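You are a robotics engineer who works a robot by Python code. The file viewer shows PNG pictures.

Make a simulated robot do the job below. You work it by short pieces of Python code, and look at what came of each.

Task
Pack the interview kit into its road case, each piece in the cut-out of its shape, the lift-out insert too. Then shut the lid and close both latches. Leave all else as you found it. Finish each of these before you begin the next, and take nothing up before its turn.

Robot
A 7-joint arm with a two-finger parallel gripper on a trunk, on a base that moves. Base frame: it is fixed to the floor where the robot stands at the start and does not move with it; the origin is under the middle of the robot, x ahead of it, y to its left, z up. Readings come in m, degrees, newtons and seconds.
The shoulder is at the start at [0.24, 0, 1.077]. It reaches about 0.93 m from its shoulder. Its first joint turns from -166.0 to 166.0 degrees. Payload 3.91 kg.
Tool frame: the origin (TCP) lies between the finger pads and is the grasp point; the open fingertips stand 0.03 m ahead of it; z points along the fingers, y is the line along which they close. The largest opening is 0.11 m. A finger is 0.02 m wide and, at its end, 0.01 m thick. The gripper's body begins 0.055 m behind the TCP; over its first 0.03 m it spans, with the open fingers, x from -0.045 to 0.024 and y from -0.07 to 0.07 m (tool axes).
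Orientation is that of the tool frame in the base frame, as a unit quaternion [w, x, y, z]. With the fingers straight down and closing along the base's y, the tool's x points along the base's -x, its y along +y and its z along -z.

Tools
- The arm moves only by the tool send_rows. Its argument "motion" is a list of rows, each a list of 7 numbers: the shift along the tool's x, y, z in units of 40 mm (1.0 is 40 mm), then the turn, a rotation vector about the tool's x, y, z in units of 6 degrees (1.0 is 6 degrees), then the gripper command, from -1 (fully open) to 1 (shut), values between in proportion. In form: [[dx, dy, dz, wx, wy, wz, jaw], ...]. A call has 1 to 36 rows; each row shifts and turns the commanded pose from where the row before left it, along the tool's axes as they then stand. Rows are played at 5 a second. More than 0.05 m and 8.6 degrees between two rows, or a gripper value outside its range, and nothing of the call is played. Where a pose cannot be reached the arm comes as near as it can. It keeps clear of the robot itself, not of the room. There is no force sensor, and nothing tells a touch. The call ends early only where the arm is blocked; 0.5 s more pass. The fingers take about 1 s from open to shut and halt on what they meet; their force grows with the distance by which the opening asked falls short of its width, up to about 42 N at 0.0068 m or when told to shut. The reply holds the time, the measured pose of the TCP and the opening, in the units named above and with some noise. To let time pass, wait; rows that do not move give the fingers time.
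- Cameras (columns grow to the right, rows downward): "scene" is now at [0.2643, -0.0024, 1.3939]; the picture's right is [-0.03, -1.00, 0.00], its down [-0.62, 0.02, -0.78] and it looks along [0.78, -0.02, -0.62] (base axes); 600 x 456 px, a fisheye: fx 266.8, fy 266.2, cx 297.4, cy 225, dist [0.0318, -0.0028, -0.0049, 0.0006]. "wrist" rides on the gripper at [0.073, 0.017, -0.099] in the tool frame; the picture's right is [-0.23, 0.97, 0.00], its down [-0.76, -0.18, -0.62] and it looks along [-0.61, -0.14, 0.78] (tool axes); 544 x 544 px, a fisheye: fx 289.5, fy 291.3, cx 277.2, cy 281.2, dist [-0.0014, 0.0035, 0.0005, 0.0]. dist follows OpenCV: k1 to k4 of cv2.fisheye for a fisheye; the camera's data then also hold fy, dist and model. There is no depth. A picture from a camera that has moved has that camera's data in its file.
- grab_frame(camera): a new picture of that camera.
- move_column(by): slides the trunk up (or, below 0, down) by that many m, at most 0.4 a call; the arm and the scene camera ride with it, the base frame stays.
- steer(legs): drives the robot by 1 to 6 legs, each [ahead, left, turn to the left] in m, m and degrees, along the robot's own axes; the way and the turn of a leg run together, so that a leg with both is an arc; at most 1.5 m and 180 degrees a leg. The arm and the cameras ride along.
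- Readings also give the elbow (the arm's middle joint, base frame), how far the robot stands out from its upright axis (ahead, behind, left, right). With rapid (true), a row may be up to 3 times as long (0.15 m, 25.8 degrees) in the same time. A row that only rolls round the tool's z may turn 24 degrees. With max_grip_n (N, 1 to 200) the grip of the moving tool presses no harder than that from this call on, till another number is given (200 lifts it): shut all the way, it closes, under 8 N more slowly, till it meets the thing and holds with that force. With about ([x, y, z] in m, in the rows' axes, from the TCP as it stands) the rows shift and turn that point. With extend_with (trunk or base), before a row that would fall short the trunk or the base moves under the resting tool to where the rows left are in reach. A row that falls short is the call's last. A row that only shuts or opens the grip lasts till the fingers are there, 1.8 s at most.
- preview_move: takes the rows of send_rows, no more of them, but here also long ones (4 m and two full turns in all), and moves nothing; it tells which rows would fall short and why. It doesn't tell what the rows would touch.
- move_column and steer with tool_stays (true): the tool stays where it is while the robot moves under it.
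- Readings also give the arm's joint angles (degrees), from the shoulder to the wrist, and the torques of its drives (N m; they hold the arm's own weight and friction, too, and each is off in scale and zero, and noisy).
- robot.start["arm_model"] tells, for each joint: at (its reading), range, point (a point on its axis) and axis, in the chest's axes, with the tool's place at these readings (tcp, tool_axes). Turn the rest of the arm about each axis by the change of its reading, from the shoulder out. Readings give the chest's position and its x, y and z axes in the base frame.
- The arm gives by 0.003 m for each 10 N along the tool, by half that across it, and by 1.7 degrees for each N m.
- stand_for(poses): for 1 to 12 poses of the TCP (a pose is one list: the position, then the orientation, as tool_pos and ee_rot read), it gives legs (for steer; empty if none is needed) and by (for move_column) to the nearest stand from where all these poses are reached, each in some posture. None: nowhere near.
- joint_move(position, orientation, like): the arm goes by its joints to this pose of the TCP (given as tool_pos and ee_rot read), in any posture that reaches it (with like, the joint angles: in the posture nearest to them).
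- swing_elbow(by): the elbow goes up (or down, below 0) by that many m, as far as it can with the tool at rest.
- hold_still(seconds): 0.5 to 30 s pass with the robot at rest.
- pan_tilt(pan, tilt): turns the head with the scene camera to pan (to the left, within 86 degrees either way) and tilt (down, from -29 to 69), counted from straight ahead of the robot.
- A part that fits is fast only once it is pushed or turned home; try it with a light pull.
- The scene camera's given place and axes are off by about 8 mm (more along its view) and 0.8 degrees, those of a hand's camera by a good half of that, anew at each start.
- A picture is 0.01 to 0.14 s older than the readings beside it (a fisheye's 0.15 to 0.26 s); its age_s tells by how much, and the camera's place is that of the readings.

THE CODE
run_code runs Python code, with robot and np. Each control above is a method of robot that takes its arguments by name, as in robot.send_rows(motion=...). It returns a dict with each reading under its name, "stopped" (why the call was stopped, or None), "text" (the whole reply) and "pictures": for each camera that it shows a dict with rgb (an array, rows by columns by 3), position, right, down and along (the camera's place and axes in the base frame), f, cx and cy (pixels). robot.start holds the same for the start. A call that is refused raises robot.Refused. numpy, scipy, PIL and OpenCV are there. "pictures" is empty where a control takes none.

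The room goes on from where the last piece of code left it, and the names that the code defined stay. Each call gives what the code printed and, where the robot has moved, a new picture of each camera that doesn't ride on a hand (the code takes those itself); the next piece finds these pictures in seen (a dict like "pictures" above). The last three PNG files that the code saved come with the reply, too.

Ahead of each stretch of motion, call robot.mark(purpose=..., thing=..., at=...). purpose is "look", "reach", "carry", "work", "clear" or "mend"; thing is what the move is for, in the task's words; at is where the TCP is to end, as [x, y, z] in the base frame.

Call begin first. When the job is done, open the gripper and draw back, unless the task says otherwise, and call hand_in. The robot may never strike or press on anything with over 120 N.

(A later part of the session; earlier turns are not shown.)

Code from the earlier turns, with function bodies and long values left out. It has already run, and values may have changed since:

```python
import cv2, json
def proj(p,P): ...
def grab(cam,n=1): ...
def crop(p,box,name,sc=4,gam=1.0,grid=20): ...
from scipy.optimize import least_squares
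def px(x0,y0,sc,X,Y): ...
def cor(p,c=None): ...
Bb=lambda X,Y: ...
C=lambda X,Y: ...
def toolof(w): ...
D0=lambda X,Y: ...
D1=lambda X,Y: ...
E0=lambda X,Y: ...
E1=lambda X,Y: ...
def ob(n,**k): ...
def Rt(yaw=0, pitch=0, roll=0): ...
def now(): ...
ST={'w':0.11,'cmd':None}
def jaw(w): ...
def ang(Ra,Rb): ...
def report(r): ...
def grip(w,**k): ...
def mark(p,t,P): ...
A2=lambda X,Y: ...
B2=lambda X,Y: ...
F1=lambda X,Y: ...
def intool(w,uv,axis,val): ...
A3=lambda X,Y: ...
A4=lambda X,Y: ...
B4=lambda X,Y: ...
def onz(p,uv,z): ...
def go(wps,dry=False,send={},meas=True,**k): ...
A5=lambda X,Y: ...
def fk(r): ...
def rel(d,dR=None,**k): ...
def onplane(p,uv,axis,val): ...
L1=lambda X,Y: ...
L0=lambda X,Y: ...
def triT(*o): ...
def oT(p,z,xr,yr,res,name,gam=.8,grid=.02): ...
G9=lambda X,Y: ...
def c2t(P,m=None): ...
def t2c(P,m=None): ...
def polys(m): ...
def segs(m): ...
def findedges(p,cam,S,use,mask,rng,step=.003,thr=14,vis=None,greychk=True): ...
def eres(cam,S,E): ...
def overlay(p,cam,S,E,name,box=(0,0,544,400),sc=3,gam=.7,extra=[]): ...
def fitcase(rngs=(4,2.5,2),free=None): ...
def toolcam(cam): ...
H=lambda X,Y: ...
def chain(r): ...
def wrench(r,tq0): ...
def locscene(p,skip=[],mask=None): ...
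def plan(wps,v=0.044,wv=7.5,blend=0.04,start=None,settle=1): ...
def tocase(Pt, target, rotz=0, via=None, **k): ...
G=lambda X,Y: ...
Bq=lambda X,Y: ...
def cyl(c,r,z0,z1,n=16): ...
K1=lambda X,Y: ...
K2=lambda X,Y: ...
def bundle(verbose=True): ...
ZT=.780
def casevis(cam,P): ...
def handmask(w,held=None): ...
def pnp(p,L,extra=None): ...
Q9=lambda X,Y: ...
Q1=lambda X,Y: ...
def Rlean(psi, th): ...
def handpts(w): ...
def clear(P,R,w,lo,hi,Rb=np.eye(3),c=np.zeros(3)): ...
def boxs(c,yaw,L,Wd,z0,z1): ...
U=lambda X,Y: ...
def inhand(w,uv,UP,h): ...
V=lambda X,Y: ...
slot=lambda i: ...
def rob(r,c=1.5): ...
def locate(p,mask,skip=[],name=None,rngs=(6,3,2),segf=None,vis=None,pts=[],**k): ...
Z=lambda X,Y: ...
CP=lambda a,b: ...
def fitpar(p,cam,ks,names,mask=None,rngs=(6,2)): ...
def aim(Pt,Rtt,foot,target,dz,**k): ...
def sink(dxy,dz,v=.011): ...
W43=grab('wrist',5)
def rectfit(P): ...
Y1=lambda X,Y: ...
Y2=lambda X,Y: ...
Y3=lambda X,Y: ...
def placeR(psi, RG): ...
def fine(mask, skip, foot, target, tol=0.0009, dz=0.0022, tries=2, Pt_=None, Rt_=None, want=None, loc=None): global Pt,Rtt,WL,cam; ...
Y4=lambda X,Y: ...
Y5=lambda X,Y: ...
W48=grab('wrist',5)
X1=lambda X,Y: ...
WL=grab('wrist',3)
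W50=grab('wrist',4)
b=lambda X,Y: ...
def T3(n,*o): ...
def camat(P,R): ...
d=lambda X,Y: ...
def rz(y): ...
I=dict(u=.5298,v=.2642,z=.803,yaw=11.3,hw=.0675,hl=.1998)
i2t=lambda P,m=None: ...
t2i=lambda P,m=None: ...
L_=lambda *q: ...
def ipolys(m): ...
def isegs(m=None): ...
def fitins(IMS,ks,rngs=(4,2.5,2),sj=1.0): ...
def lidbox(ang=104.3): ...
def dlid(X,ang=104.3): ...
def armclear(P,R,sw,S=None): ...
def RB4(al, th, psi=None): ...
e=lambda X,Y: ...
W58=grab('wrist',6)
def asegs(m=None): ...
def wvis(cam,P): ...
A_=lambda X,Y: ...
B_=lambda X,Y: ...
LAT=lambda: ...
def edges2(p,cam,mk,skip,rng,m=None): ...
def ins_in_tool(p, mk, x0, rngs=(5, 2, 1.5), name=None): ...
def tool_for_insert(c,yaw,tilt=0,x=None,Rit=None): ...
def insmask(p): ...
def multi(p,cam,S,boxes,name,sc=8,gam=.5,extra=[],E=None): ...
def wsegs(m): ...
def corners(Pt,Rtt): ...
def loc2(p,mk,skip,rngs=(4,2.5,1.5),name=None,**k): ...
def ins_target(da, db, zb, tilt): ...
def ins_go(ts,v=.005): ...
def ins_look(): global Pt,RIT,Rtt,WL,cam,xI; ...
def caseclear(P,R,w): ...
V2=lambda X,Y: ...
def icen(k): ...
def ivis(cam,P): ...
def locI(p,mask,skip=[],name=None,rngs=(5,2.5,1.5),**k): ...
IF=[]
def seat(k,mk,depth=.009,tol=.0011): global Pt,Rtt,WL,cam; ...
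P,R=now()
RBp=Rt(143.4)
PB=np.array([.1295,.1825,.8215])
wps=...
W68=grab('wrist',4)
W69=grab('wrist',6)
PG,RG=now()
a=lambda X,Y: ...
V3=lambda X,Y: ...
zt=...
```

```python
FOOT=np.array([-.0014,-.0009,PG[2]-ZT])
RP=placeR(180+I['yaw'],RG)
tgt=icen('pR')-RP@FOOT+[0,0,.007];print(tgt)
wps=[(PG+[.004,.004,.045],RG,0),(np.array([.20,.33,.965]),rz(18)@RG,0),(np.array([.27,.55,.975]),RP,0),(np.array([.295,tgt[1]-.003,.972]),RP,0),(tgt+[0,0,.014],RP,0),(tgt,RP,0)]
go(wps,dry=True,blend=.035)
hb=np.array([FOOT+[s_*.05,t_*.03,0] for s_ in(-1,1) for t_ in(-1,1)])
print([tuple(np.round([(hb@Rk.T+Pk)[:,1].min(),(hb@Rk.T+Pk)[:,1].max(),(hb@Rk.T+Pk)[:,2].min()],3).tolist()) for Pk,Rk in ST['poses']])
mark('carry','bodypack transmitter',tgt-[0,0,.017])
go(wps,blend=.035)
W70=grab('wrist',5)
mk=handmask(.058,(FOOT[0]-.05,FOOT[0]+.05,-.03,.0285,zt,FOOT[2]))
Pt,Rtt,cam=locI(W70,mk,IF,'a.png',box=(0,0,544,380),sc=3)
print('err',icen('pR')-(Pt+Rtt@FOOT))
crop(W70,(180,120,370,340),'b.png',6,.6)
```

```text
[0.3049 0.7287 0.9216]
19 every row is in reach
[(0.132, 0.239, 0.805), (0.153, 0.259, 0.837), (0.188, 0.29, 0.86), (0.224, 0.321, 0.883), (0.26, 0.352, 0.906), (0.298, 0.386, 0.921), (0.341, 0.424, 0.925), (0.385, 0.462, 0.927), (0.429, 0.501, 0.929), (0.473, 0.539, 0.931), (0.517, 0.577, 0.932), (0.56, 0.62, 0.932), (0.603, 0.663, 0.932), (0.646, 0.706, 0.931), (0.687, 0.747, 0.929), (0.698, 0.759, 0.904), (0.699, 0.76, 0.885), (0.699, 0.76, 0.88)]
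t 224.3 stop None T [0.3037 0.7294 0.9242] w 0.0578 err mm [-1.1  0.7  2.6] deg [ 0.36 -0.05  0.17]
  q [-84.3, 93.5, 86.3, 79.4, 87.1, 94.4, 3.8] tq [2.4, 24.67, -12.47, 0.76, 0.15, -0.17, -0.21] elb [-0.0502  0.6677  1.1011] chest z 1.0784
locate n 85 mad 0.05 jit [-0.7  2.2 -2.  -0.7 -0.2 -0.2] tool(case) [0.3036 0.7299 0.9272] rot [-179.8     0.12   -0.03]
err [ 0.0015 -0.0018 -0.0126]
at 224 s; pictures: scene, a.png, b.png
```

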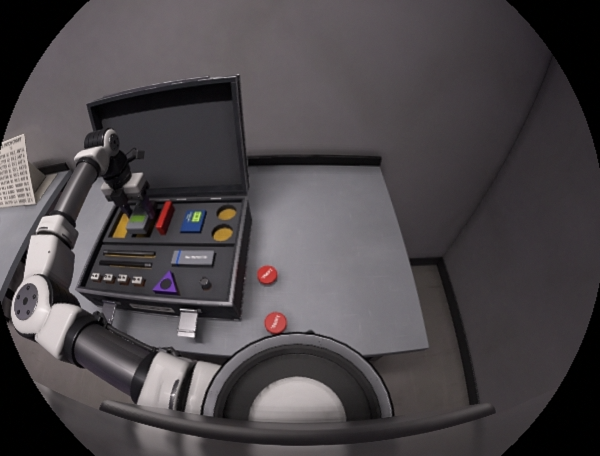

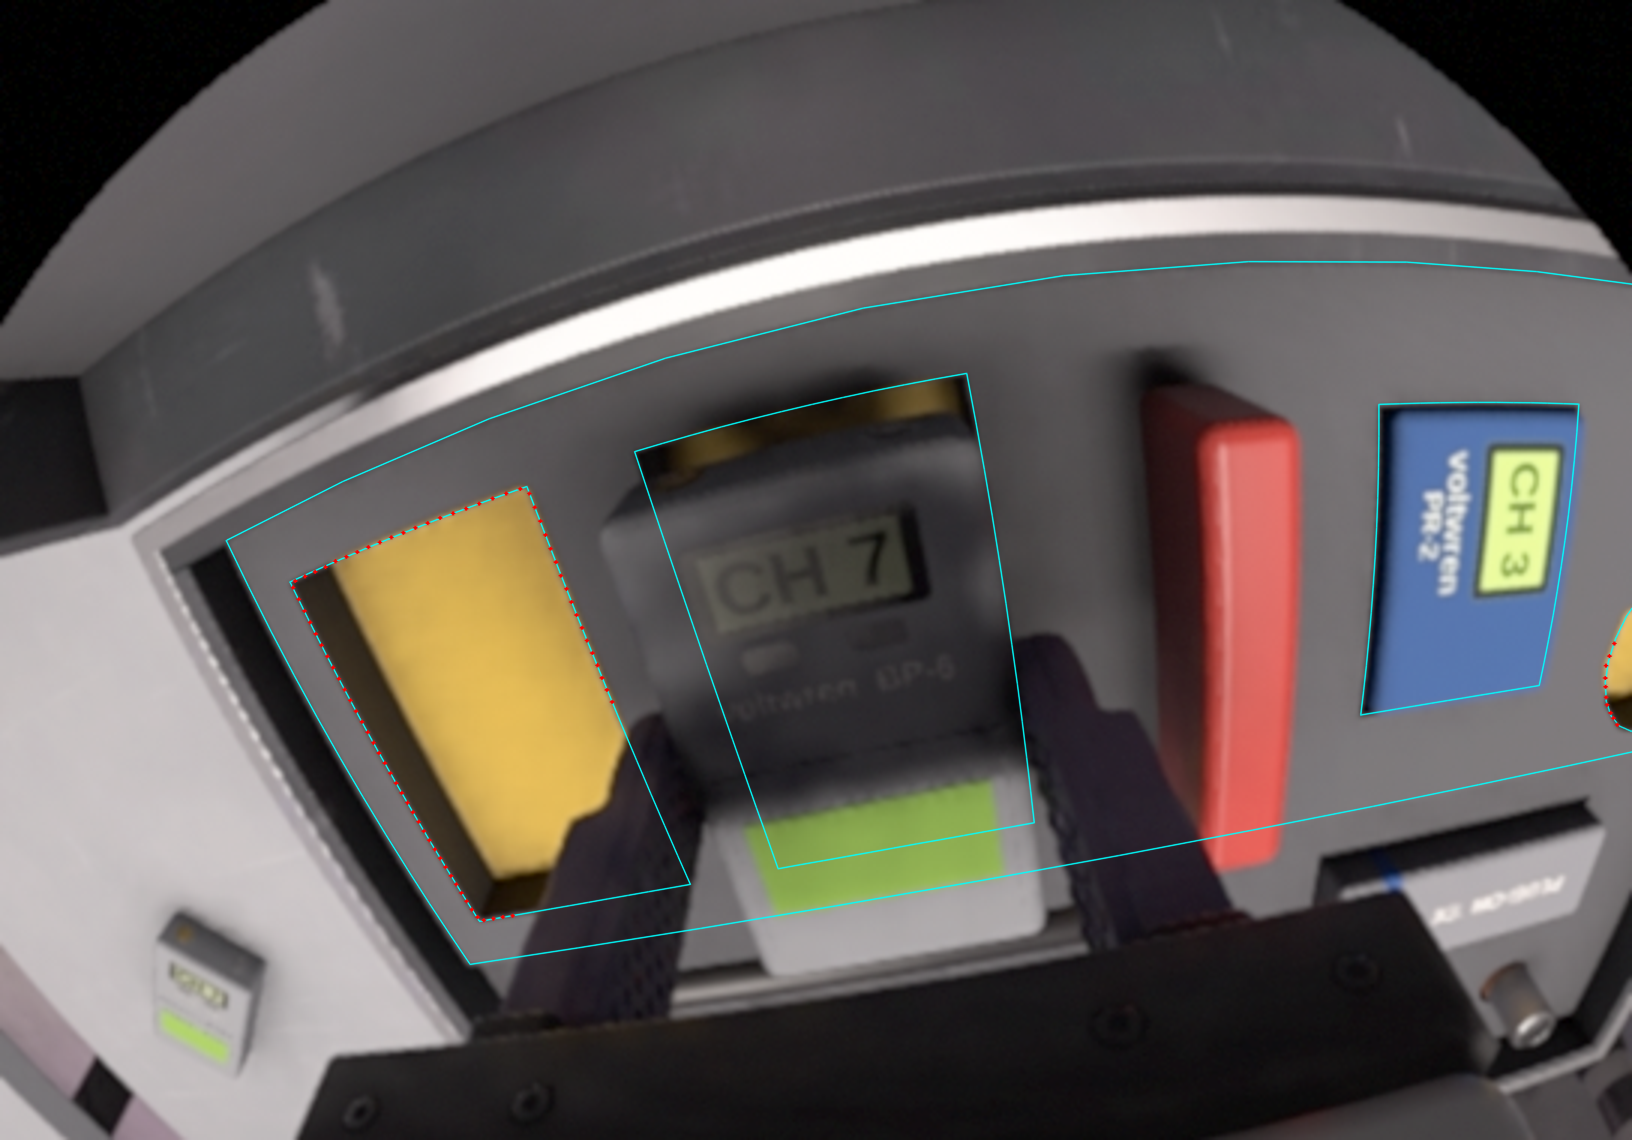

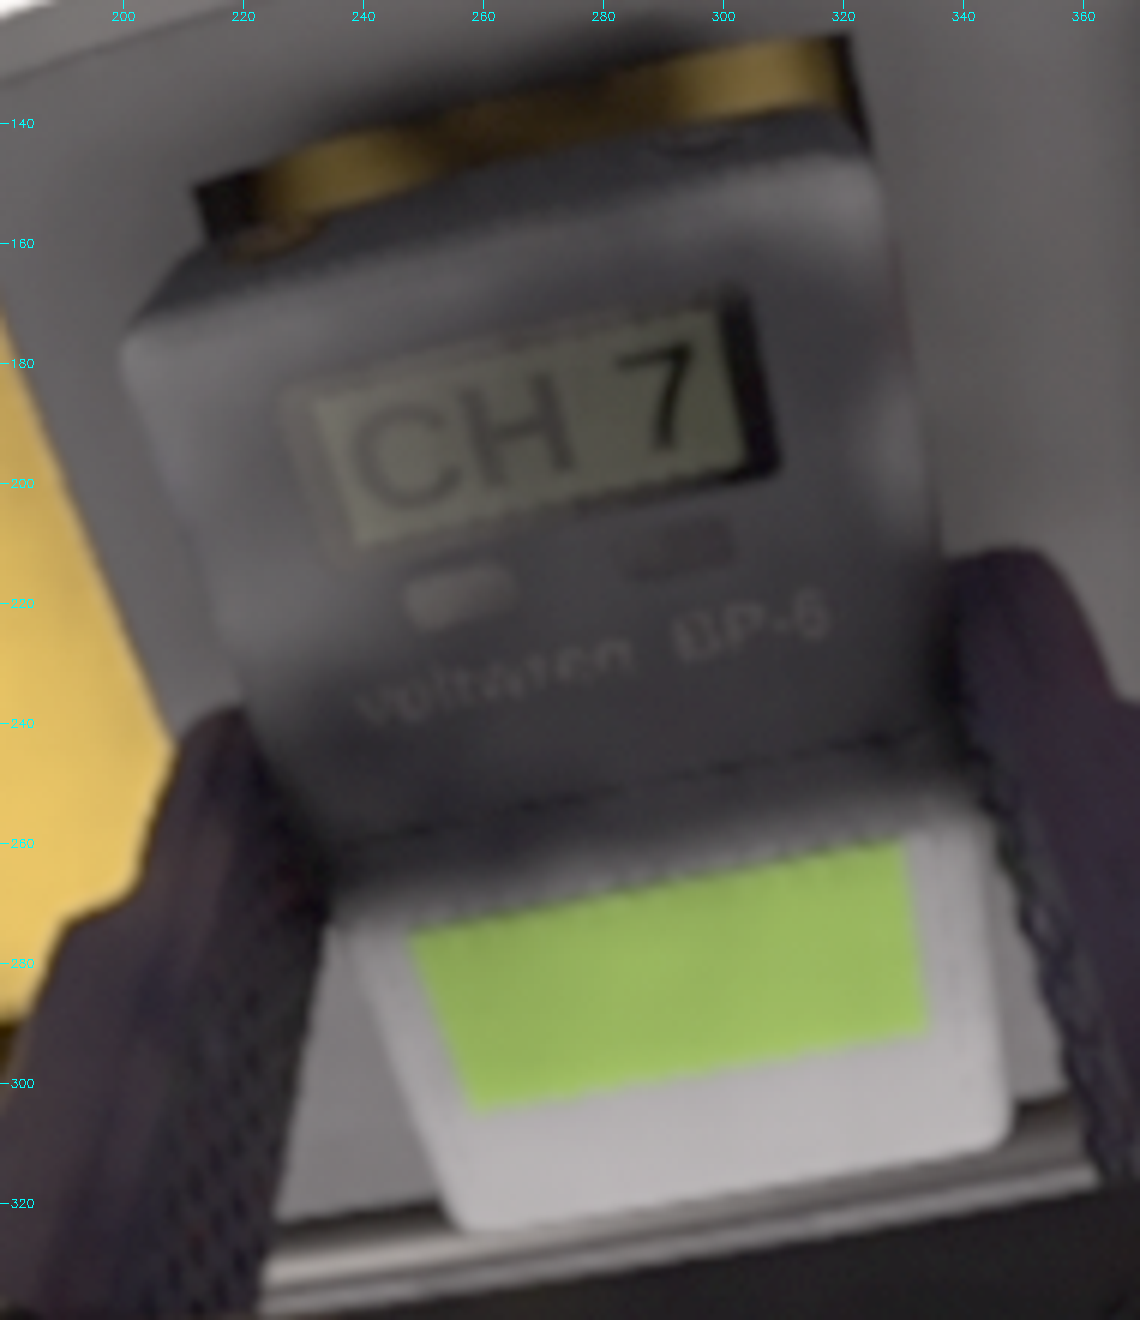

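```python
def seat(k,mk,depth=.009,tol=.0011):
    global Pt,Rtt,cam,WL
    err=fine(mk,IF,FOOT,t2c(icen(k)),tol=tol,dz=.003,want=RP,loc=locI)
    if np.abs(err[:2]).max()>.0016:raise RuntimeError('off')
    sink(err[:2],-err[2]+depth,v=.005)
    WL=grab('wrist',4);Pt,Rtt,cam=locI(WL,mk,IF+[k]);print('foot',np.round((Pt+Rtt@FOOT-icen(k))*1e3,1))
seat('pR',mk)
overlay(WL,cam,isegs()[0],None,'a.png',box=(180,120,370,340),sc=6,gam=.6)
```

```text
move mm [ 1.5 -1.5 -9.6] deg [-0.39  0.01 -0.17]
t 225.1 stop None T [0.3054 0.7266 0.9144] w 0.0578 err mm [ 0.2 -1.3 -0.2] deg [-0.21  0.   -0.25]
  q [-84.1, 92.7, 86.8, 79.4, 87.4, 93.7, 4.2] tq [1.38, 24.11, -12.35, 0.8, 0.17, -0.18, -0.18] elb [-0.0513  0.6686  1.0956] chest z 1.0784
locate n 74 mad 0.06 jit [-1.7  0.7 -0.3 -0.1 -0.8  0. ] tool(case) [0.3057 0.7281 0.9151] rot [179.75   0.09  -0.62]
left mm [-0.6  0.4 -0.5]
t 225.8 stop None T [0.3038 0.7287 0.9083] w 0.0578 err mm [-1.   1.7  3.4] deg [ 0.02 -0.11 -0.08]
  q [-84.3, 92.1, 87.4, 79.7, 87.8, 93.1, 4.1] tq [1.33, 24.48, -12.77, 0.97, 0.2, -0.2, -0.15] elb [-0.0552  0.6675  1.0918] chest z 1.0784
locate n 74 mad 0.05 jit [ 0.5 -1.  -0.5  0.3 -0.1  0.4] tool(case) [0.3051 0.7277 0.9081] rot [179.68  -0.02  -0.65]
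foot [ 0.1 -0.9 -6.5]
at 226 s; pictures: scene, a.png
```

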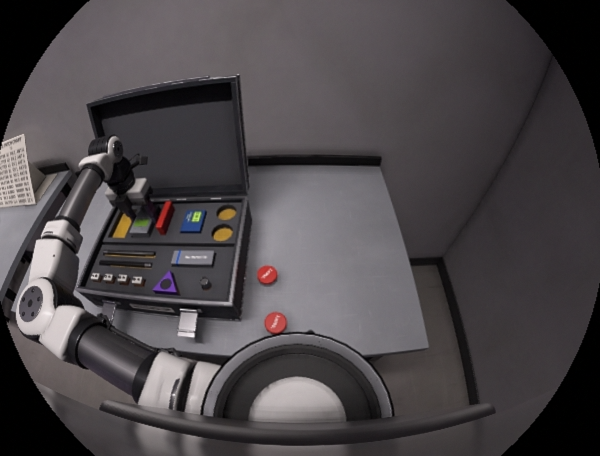

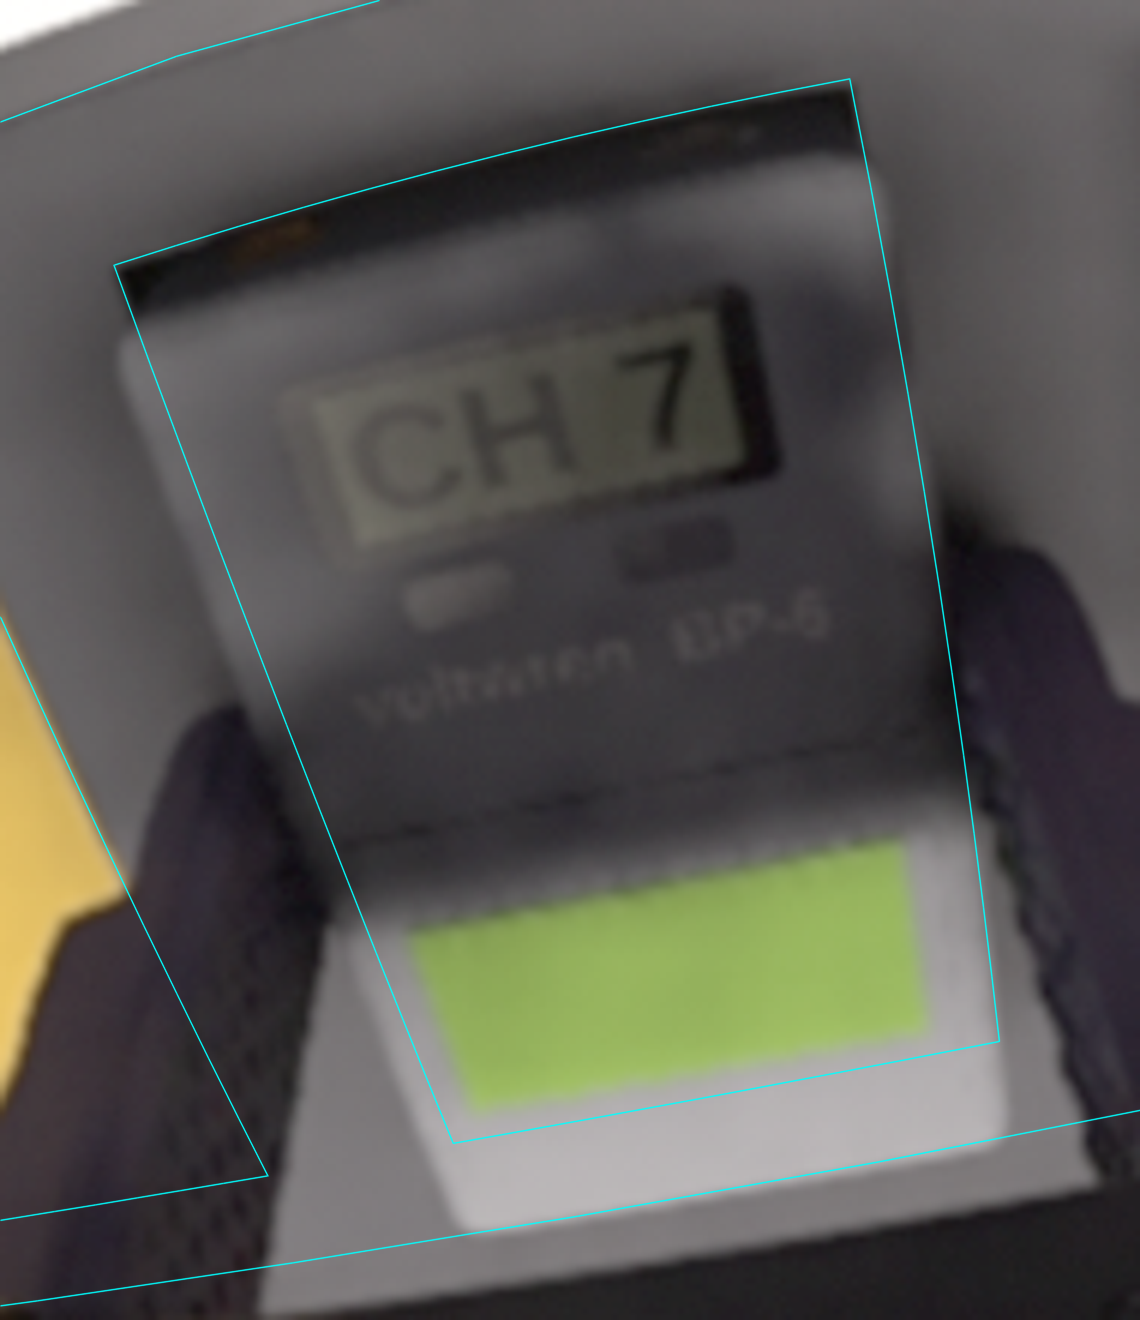

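```python
for psi in(0,20,38,50):print(psi,caseclear(icen('c2')+[0,0,.032],Rt(psi),.056)[1])
rel([0,.0005,-.003],v=.005)
P,R=now()
RTn=Rt(90);PB=np.array([.195,.390,.8215])
wps=[(P+[-.003,0,.035],R,.068),(np.array([.275,.70,.965]),R,.07),(np.array([.24,.56,.962]),Rt(135),.07),(np.array([.198,.395,.945]),Rt(95),.07),(PB+[0,0,.06],RTn,.07),(PB+[0,0,.022],RTn,.07),(PB,RTn,.07)]
go(wps,dry=True,blend=.03)
print(np.round([caseclear(Pk,Rk,.07) for Pk,Rk in ST['poses']],3).T)
mark('clear','bodypack transmitter',P+[0,0,.04])
grip(.068);IF.append('pR')
mark('reach','lapel tin',PB)
go(wps,blend=.03)
W71=grab('wrist',4);crop(W71,(140,90,420,350),'a.png',4,.7)
```

```text
0 0.02346344481749472
20 0.007864931316788252
38 0.0
50 0.0
t 226.3 stop None T [0.3056 0.7282 0.9048] w 0.0578 err mm [ 1.8 -1.  -0.5] deg [0.2  0.06 0.13]
  q [-84.2, 92.0, 87.6, 79.6, 88.1, 92.9, 4.0] tq [1.5, 23.64, -11.04, 1.21, 0.11, -0.39, -0.16] elb [-0.0531  0.6705  1.0921] chest z 1.0785
20 every row is in reach
[[0.013 0.04  0.048 0.048 0.048 0.047 0.047 0.046 0.045 0.042 0.039 0.036 0.033 0.037 0.042 0.047 0.019 0.012 0.012]
 [0.021 0.046 0.06  0.067 0.075 0.084 0.095 0.106 0.118 0.122 0.127 0.132 0.138 0.149 0.152 0.146 0.139 0.139 0.139]]
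t 227.1 stop None T [0.3064 0.7256 0.9051] w 0.0682 err mm [ 2.5 -3.5 -0.2] deg [ 0.3  -0.04  0.17]
  q [-84.3, 92.0, 87.6, 79.8, 88.2, 92.8, 3.9] tq [1.65, 22.07, -10.8, 0.44, 0.19, -0.09, -0.14] elb [-0.0531  0.6705  1.0921] chest z 1.0784
t 231.3 stop None T [0.1928 0.3913 0.8207] w 0.0699 err mm [-2.2  1.3 -0.8] deg [-0.14  0.2   0.21]
  q [-82.6, 86.0, 96.6, 136.6, 97.4, 88.5, 35.0] tq [2.17, 14.05, -9.66, 2.25, 0.21, -0.23, -0.25] elb [-0.0429  0.6661  1.0407] chest z 1.069
at 231 s; pictures: scene, a.png
```

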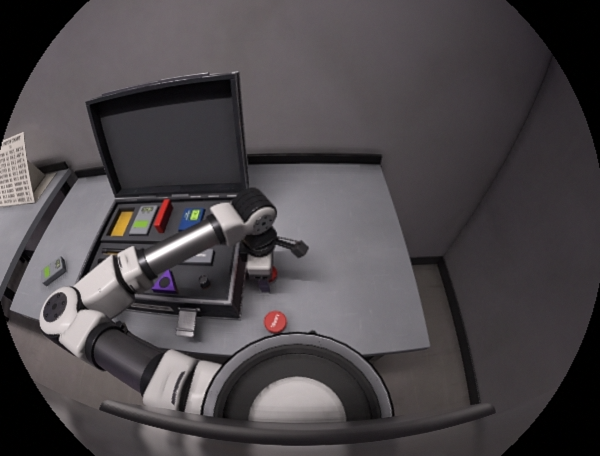

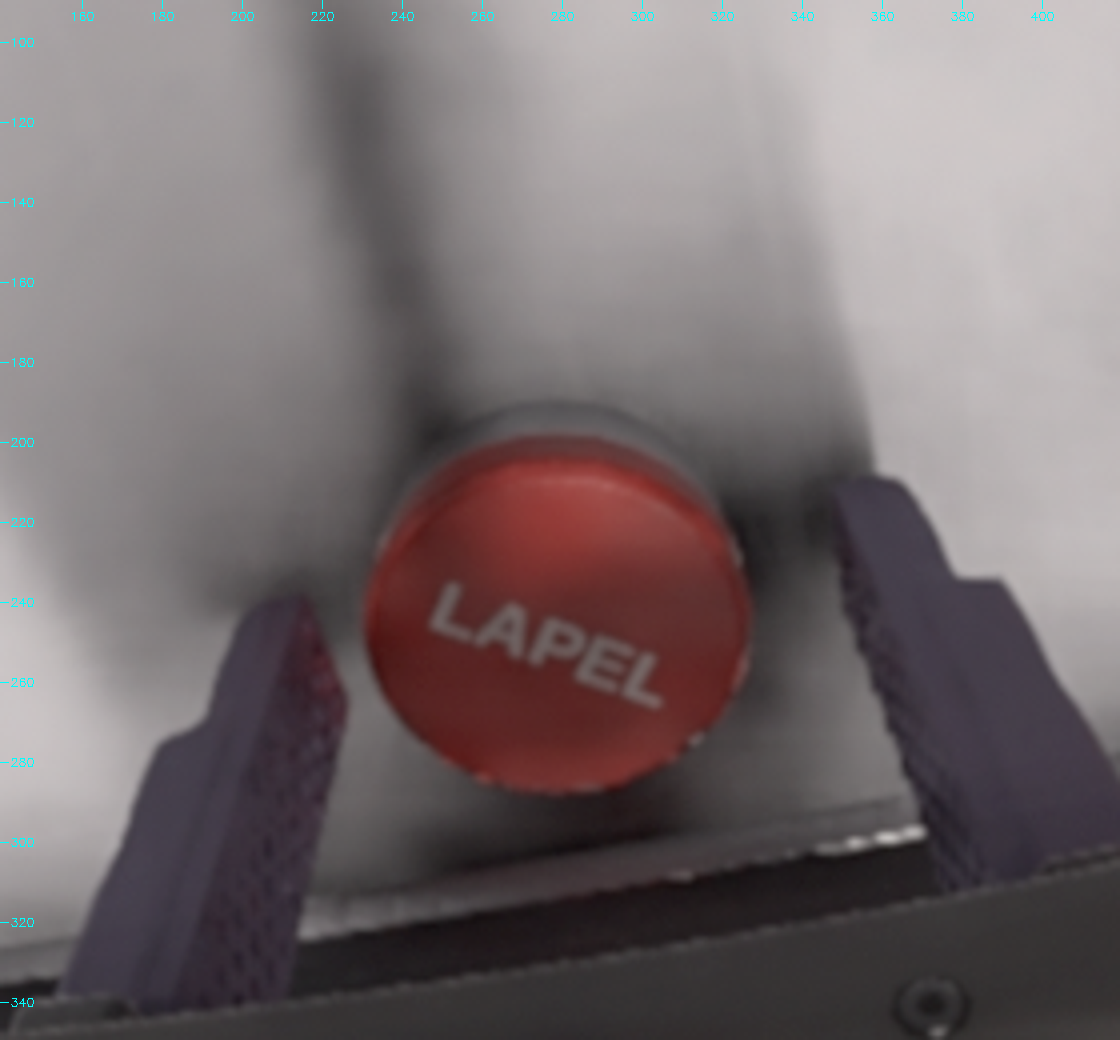

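```python
grip(0.0)
W72=grab('wrist',6);PG,RG=now();crop(W72,(200,150,360,310),'a.png',8,.6)
T3('text L',(W71,a(432,630)),(W48,H(1386,457)))
T3('text L2',(W71,a(662,708)),(W48,H(1467,383)))
```

```text
t 232.5 stop None T [0.1929 0.3911 0.8206] w 0.0484 err mm [-2.1  1.1 -0.9] deg [-0.14  0.19  0.21]
  q [-82.6, 86.0, 96.6, 136.7, 97.4, 88.5, 35.0] tq [1.63, 14.7, -10.31, 2.23, 0.17, -0.11, -0.17] elb [-0.0429  0.6661  1.0407] chest z 1.069
text L [0.2104 0.384  0.8058] [[-0.0, 0.1], [-0.0, -0.1]]
text L2 [0.1847 0.4039 0.8032] [[0.1, -0.1], [0.1, 0.1]]
at 233 s; pictures: scene, a.png
```

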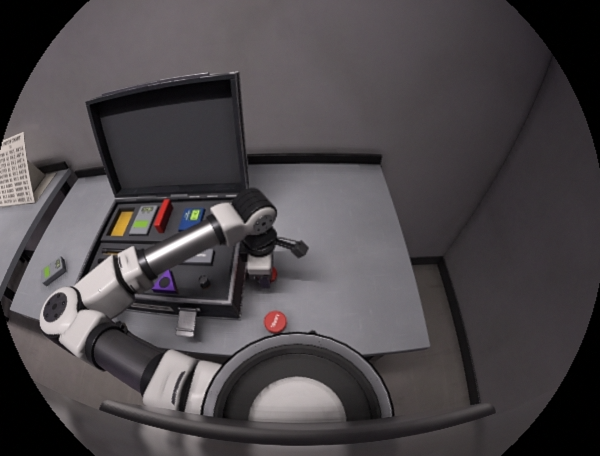

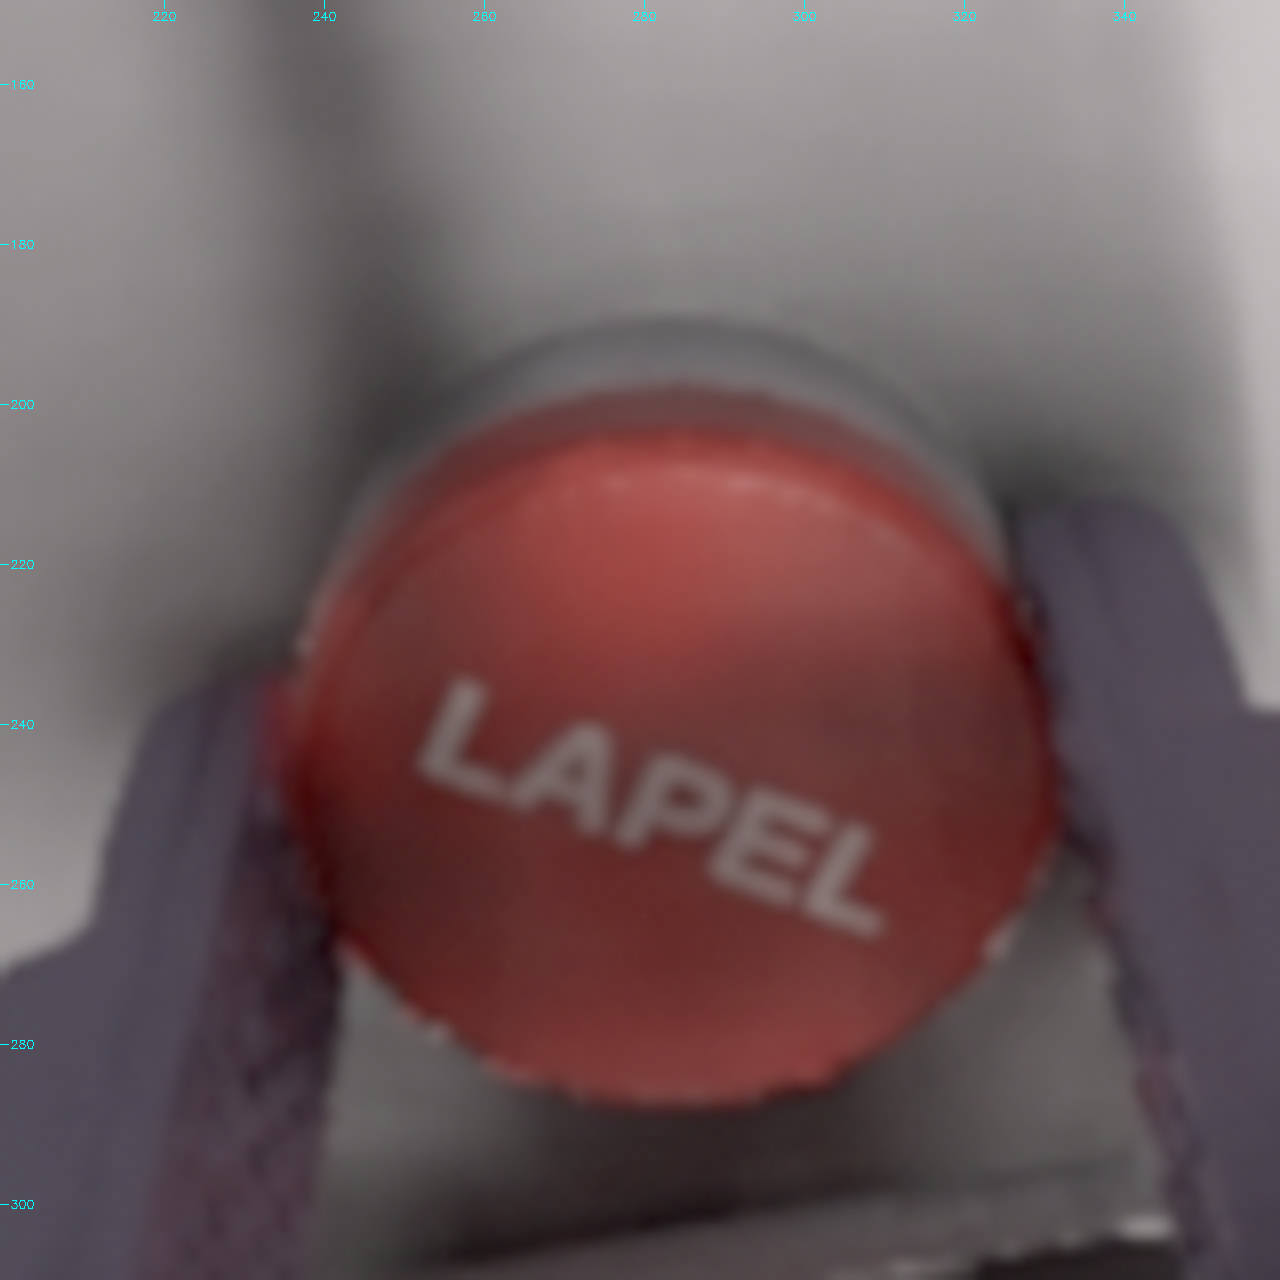

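```python
def circ(W_,pts,z,r=None):
    X=np.array([intool(W_,q,2,z) for q in pts])
    f=(lambda x:np.hypot(X[:,0]-x[0],X[:,1]-x[1])-x[2]) if r is None else (lambda x:np.hypot(X[:,0]-x[0],X[:,1]-x[1])-r)
    s=least_squares(f,[0,0,.024][:3 if r is None else 2],x_scale=.001);print(np.round(s.x,4),np.round(s.fun*1e3,1));return s.x
for ztop in(.802,.803,.804):circ(W72,[V2(*q) for q in [(680,428),(900,490),(480,478),(1062,790),(990,960),(680,1107),(400,1005),(285,790),(850,1075)]],PG[2]-ztop)
circ(W72,[V2(*q) for q in [(680,314),(520,350),(850,358),(400,450),(955,445)]],PG[2]-ZT-.001)
circ(W72,[V2(*q) for q in [(680,314),(520,350),(850,358),(400,450),(955,445)]],PG[2]-ZT-.001,.0238)
```

```text
[-0.0004 -0.0007  0.0254] [ 0.3  0.1  0.  -0.4 -0.4  0.3 -0.3 -0.2  0.6]
[ 0.0002 -0.0006  0.0252] [ 0.3  0.1  0.  -0.4 -0.4  0.3 -0.3 -0.2  0.6]
[ 0.0008 -0.0005  0.025 ] [ 0.3  0.1  0.  -0.4 -0.4  0.3 -0.3 -0.2  0.6]
[ 0.0006 -0.0001  0.0238] [ 0.   0.  -0.1 -0.   0. ]
[ 0.0006 -0.0001] [ 0.   0.  -0.1 -0.   0.1]
at 233 s; pictures: none, as the robot has not moved
```

```python
FOOT=np.array([.0005,-.0005,PG[2]-ZT]);zt=PG[2]-.8035
RP=placeR(I['yaw'],RG)
tgt=icen('c2')-RP@FOOT+[0,0,.007];print(tgt)
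wps=[(PG+[.002,-.004,.06],RG,0),(np.array([.21,.392,.945]),rz(-18)@RG,0),(np.array([.32,.495,.95]),RP,0),(tgt+[0,0,.012],RP,0),(tgt,RP,0)]
go(wps,dry=True,blend=.03)
cl=np.array([caseclear(Pk,Rk,.049) for Pk,Rk in ST['poses']]);print(np.round(cl,3).T)
assert cl[:,1].min()>.015
mark('carry','lapel tin',tgt-[0,0,.017])
go(wps,blend=.03)
W73=grab('wrist',5)
def tinmask(W_):
    m_=handmask(.049);Pb,Rb=toolof(W_);c=cor(W_);an=np.arange(24)*np.pi/12
    g=np.array([[FOOT[0]+.026*np.cos(t_),FOOT[1]+.026*np.sin(t_),z_] for t_ in an for z_ in(zt,FOOT[2])])
    cv2.fillPoly(m_,[cv2.convexHull(proj(c,Pb+g@Rb.T).round().astype(np.int32))],1);return m_
mk=tinmask(W73)
Pt,Rtt,cam=locI(W73,mk,IF,'a.png',box=(0,0,544,380),sc=3)
print('err',icen('c2')-(Pt+Rtt@FOOT))
crop(W73,(200,150,360,310),'b.png',6,.6)
```

```text
[0.3382 0.5007 0.9205]
18 every row is in reach
[[0.019 0.048 0.043 0.041 0.039 0.032 0.03  0.031 0.031 0.032 0.032 0.033 0.033 0.034 0.024 0.009 0.004]
 [0.141 0.145 0.143 0.14  0.131 0.119 0.107 0.097 0.088 0.08  0.072 0.065 0.059 0.054 0.039 0.028 0.026]]
t 236.5 stop None T [0.3384 0.5029 0.9204] w 0.0484 err mm [ 0.1  2.2 -0.1] deg [ 0.05 -0.01 -0.36]
  q [-73.9, 90.7, 83.8, 103.3, 87.9, 96.0, 150.1] tq [2.13, 19.75, -12.43, 0.35, 0.07, 0.02, -0.13] elb [0.012  0.6488 1.0869] chest z 1.0798
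locate n 56 mad 0.50 jit [-3.2 -0.4  0.4  0.  -0.4 -1.3] tool(case) [0.3369 0.4993 0.9197] rot [-0.29  0.15  0.18]
err [ 0.0007  0.0009 -0.0062]
at 236 s; pictures: scene, a.png, b.png
```

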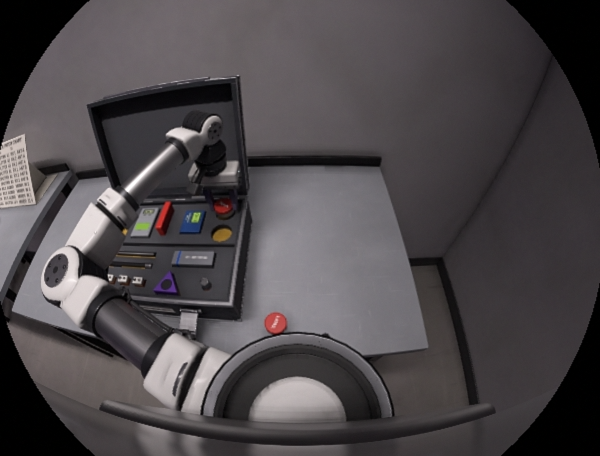

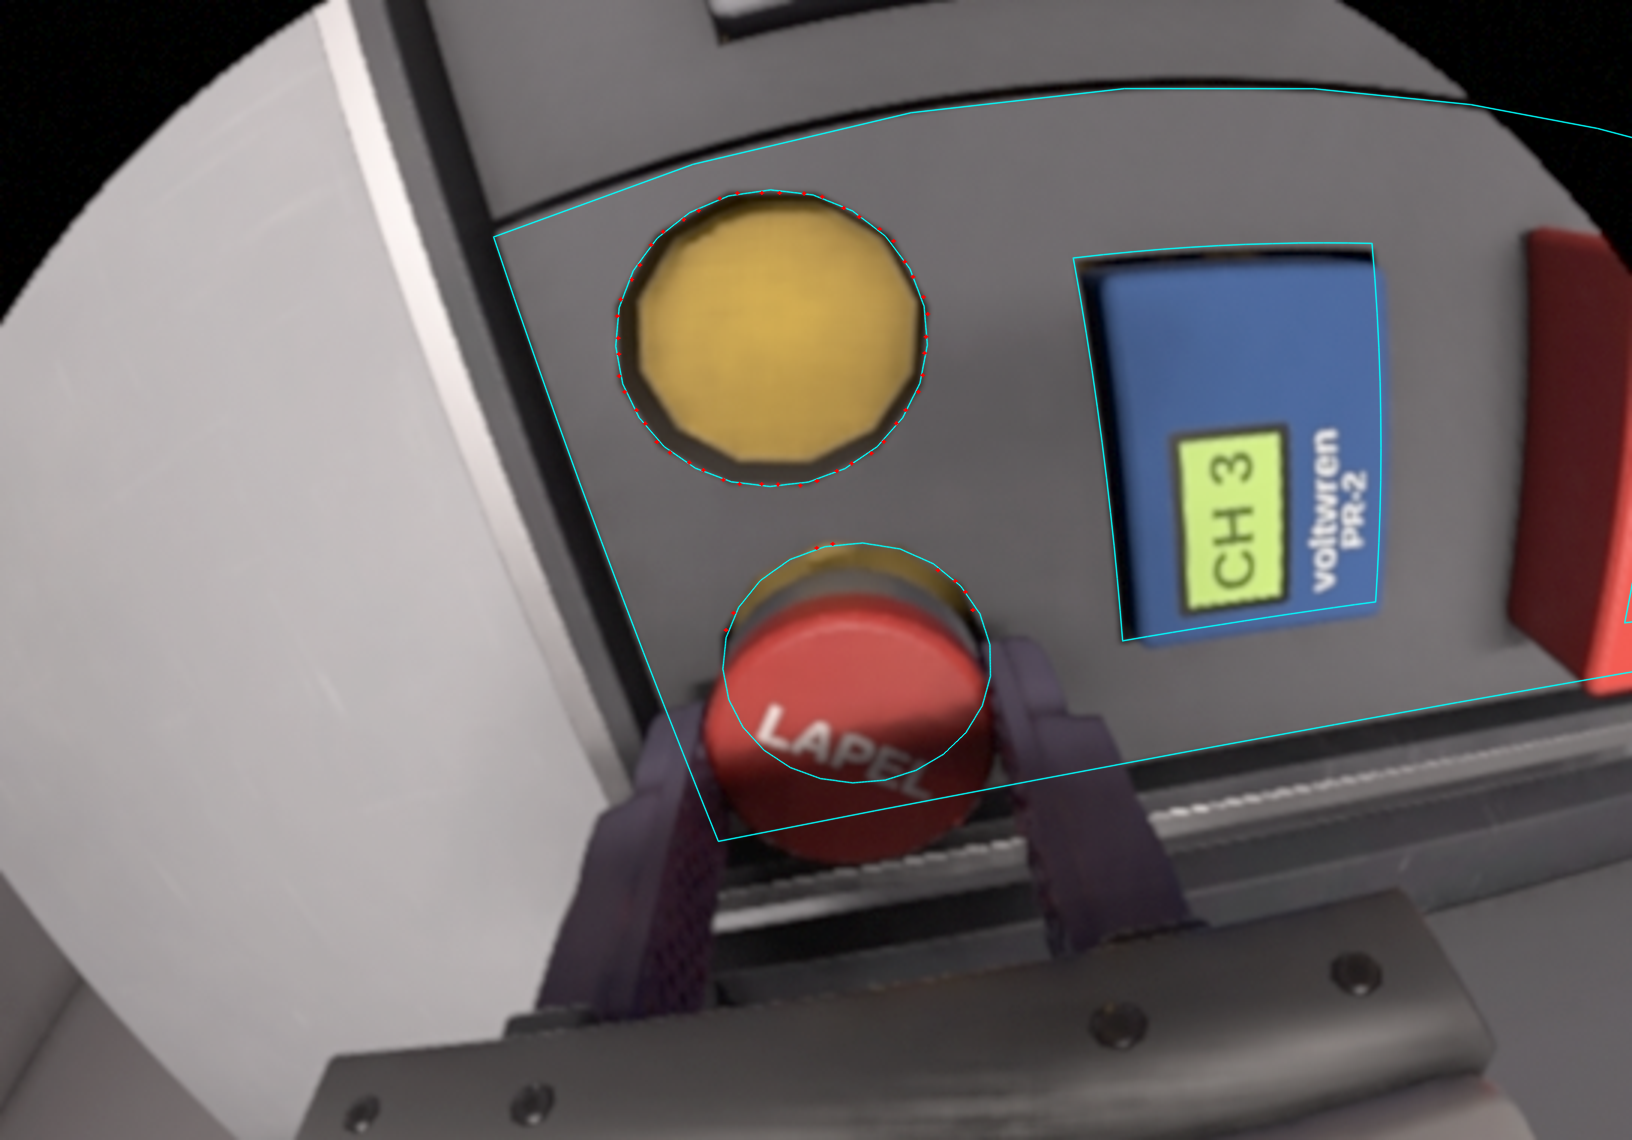

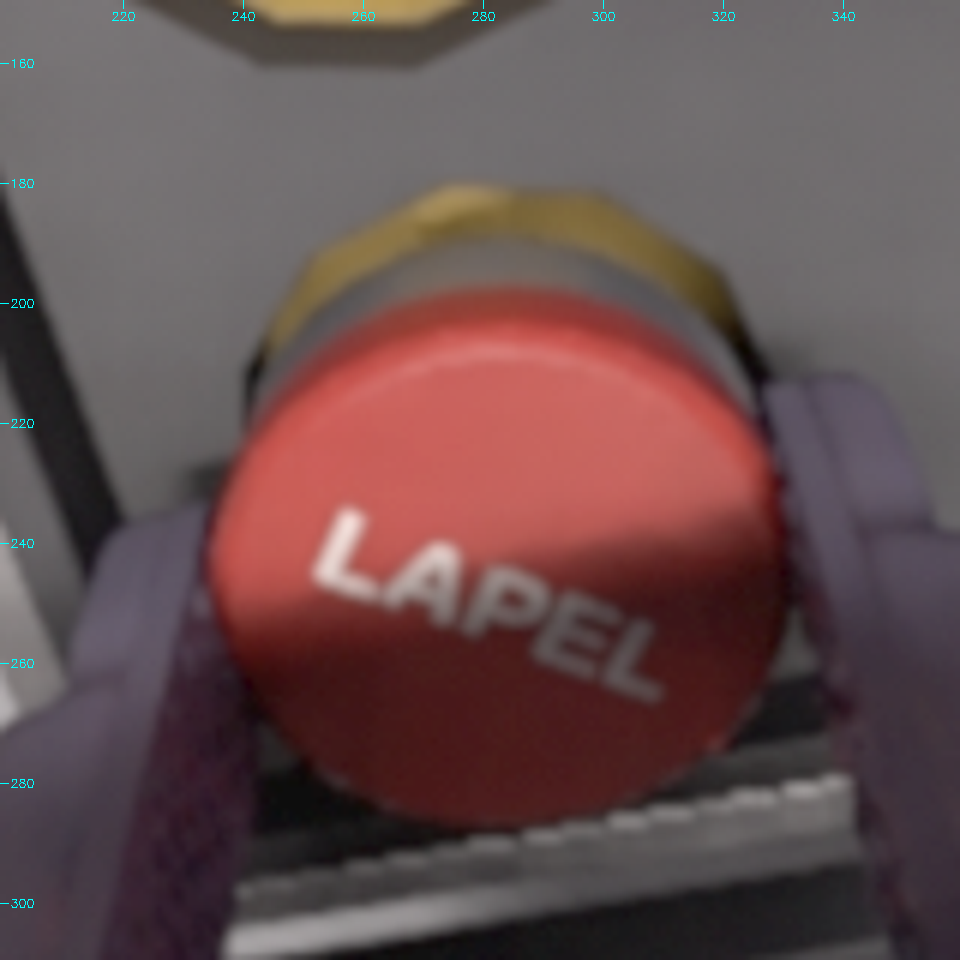

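```python
seat('c2',mk,depth=.009)
overlay(WL,cam,isegs()[0],None,'a.png',box=(190,150,370,320),sc=6,gam=.6)
```

```text
move mm [ 0.7  0.9 -3.2] deg [ 0.01 -0.01  0.32]
t 236.9 stop None T [0.3385 0.5045 0.9167] w 0.0484 err mm [-0.5  0.7 -0.4] deg [-0.05  0.06  0.14]
  q [-74.0, 90.5, 84.1, 103.2, 88.2, 95.8, 149.8] tq [1.31, 20.0, -12.35, 1.0, 0.23, -0.14, -0.18] elb [0.0104 0.6512 1.0872] chest z 1.0798
locate n 59 mad 0.46 jit [-3.2  1.  -1.  -0.2 -1.2 -0.2] tool(case) [0.3372 0.5007 0.9181] rot [0.1  0.19 0.14]
left mm [ 0.3 -0.4 -4.6]
t 238.0 stop None T [0.3379 0.5024 0.904 ] w 0.0484 err mm [-1.  -1.6  0.9] deg [-0.04 -0.15  0.07]
  q [-74.0, 89.6, 85.3, 103.5, 89.4, 94.7, 149.6] tq [1.07, 19.42, -11.86, 0.75, 0.05, 0.14, -0.17] elb [0.0116 0.6515 1.0788] chest z 1.0799
locate n 48 mad 0.53 jit [-1.6 -0.1  1.3 -0.2 -0.4 -0.3] tool(case) [0.3376 0.5002 0.903 ] rot [0.2  0.03 0.13]
foot [  0.1  -0.1 -10.5]
at 238 s; pictures: scene, a.png
```

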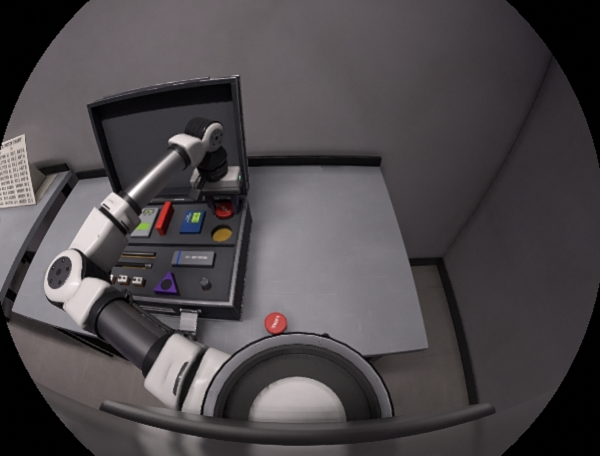

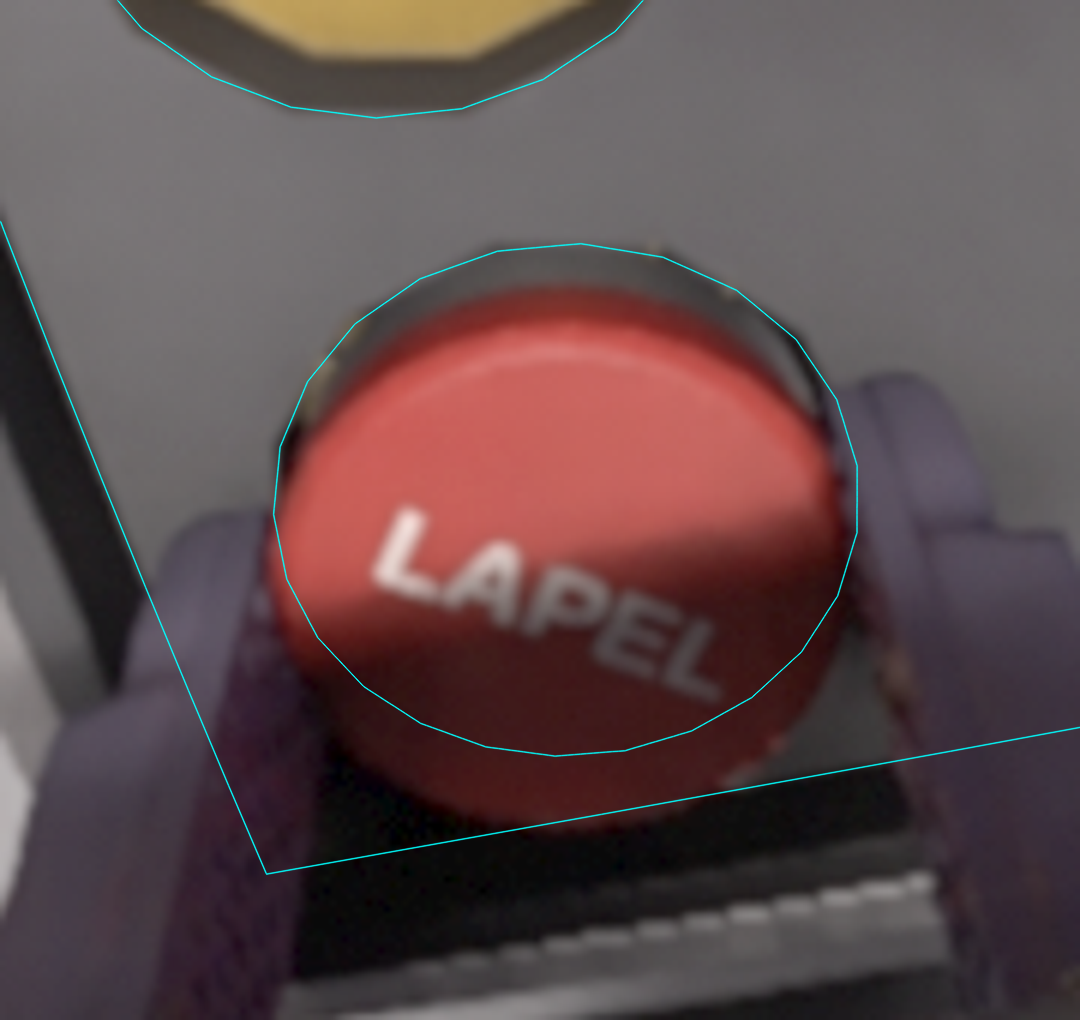

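```python
P,R=now()
mark('clear','lapel tin',[.28,.51,.975])
grip(.0548);IF.append('c2')
go([(P+[0,0,.03],R,.0548),(np.array([.28,.515,.975]),Rt(25),.07)],blend=.02)
mark('reach','bodypack transmitter',[.165,1.11,.8215])
r=robot.steer(legs=[[-.02,.29,0]]);ST['cmd']=None;report(r);print(r['text'])
S21=grab('scene',8);W74=grab('wrist',5)
crop(S21,(60,130,420,360),'a.png',4,.7)
crop(W58,(235,5,335,75),'b.png',12,.8,grid=10)
crop(W74,(0,0,544,400),'c.png',3,.7)
```

```text
t 238.8 stop None T [0.3379 0.5025 0.904 ] w 0.0543 err mm [-1.  -1.6  0.9] deg [-0.09 -0.14  0.07]
  q [-74.0, 89.6, 85.3, 103.5, 89.4, 94.7, 149.7] tq [1.77, 20.52, -12.21, 0.82, 0.15, -0.02, -0.17] elb [0.0116 0.6515 1.0788] chest z 1.0798
t 240.5 stop None T [0.2799 0.5137 0.9749] w 0.0704 err mm [-0.1 -1.3 -0.1] deg [0.06 0.1  0.15]
  q [-83.1, 97.5, 80.0, 111.6, 79.2, 96.4, 124.7] tq [1.59, 17.67, -11.88, -1.08, 0.14, 0.04, -0.12] elb [-0.0461  0.6633  1.1362] chest z 1.0803
t 243.3 stop None T [0.262  0.8055 0.9751] w 0.0704 err mm None deg None
  q [-83.1, 97.5, 80.0, 111.5, 79.2, 96.5, 124.8] tq [1.7, 18.59, -11.6, -0.44, 0.21, -0.04, -0.22] elb [-0.0652  0.9556  1.134 ] chest z 1.0802
time: 243.3
tool_pos: [0.8687, 0.5359, 0.9747]
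ee_rot: [-0.001, -0.312, 0.95, 0.0]
width: 0.0704
joint angles: [-83.1, 97.5, 80.0, 111.5, 79.2, 96.5, 124.8]
joint torques: [1.7, 18.59, -11.6, -0.44, 0.21, -0.04, -0.22]
elbow: [0.5197, 0.6206, 1.134]
trunk travel left (down, up): [-0.595, 0.088]
robot x, y, heading: [0.2734, 0.2163, 10.8]
stands out: [0.694, 0.34, 0.417, 0.34]
chest position: [0.411, 0.2409, 1.0802]
chest axes: [[0.9825, 0.1863, -0.0001], [-0.1863, 0.9825, 0.0005], [0.0002, -0.0005, 1.0]]
head pan, tilt: [0.1, 52.0]
at 243 s; pictures: scene, a.png, b.png, c.png
```

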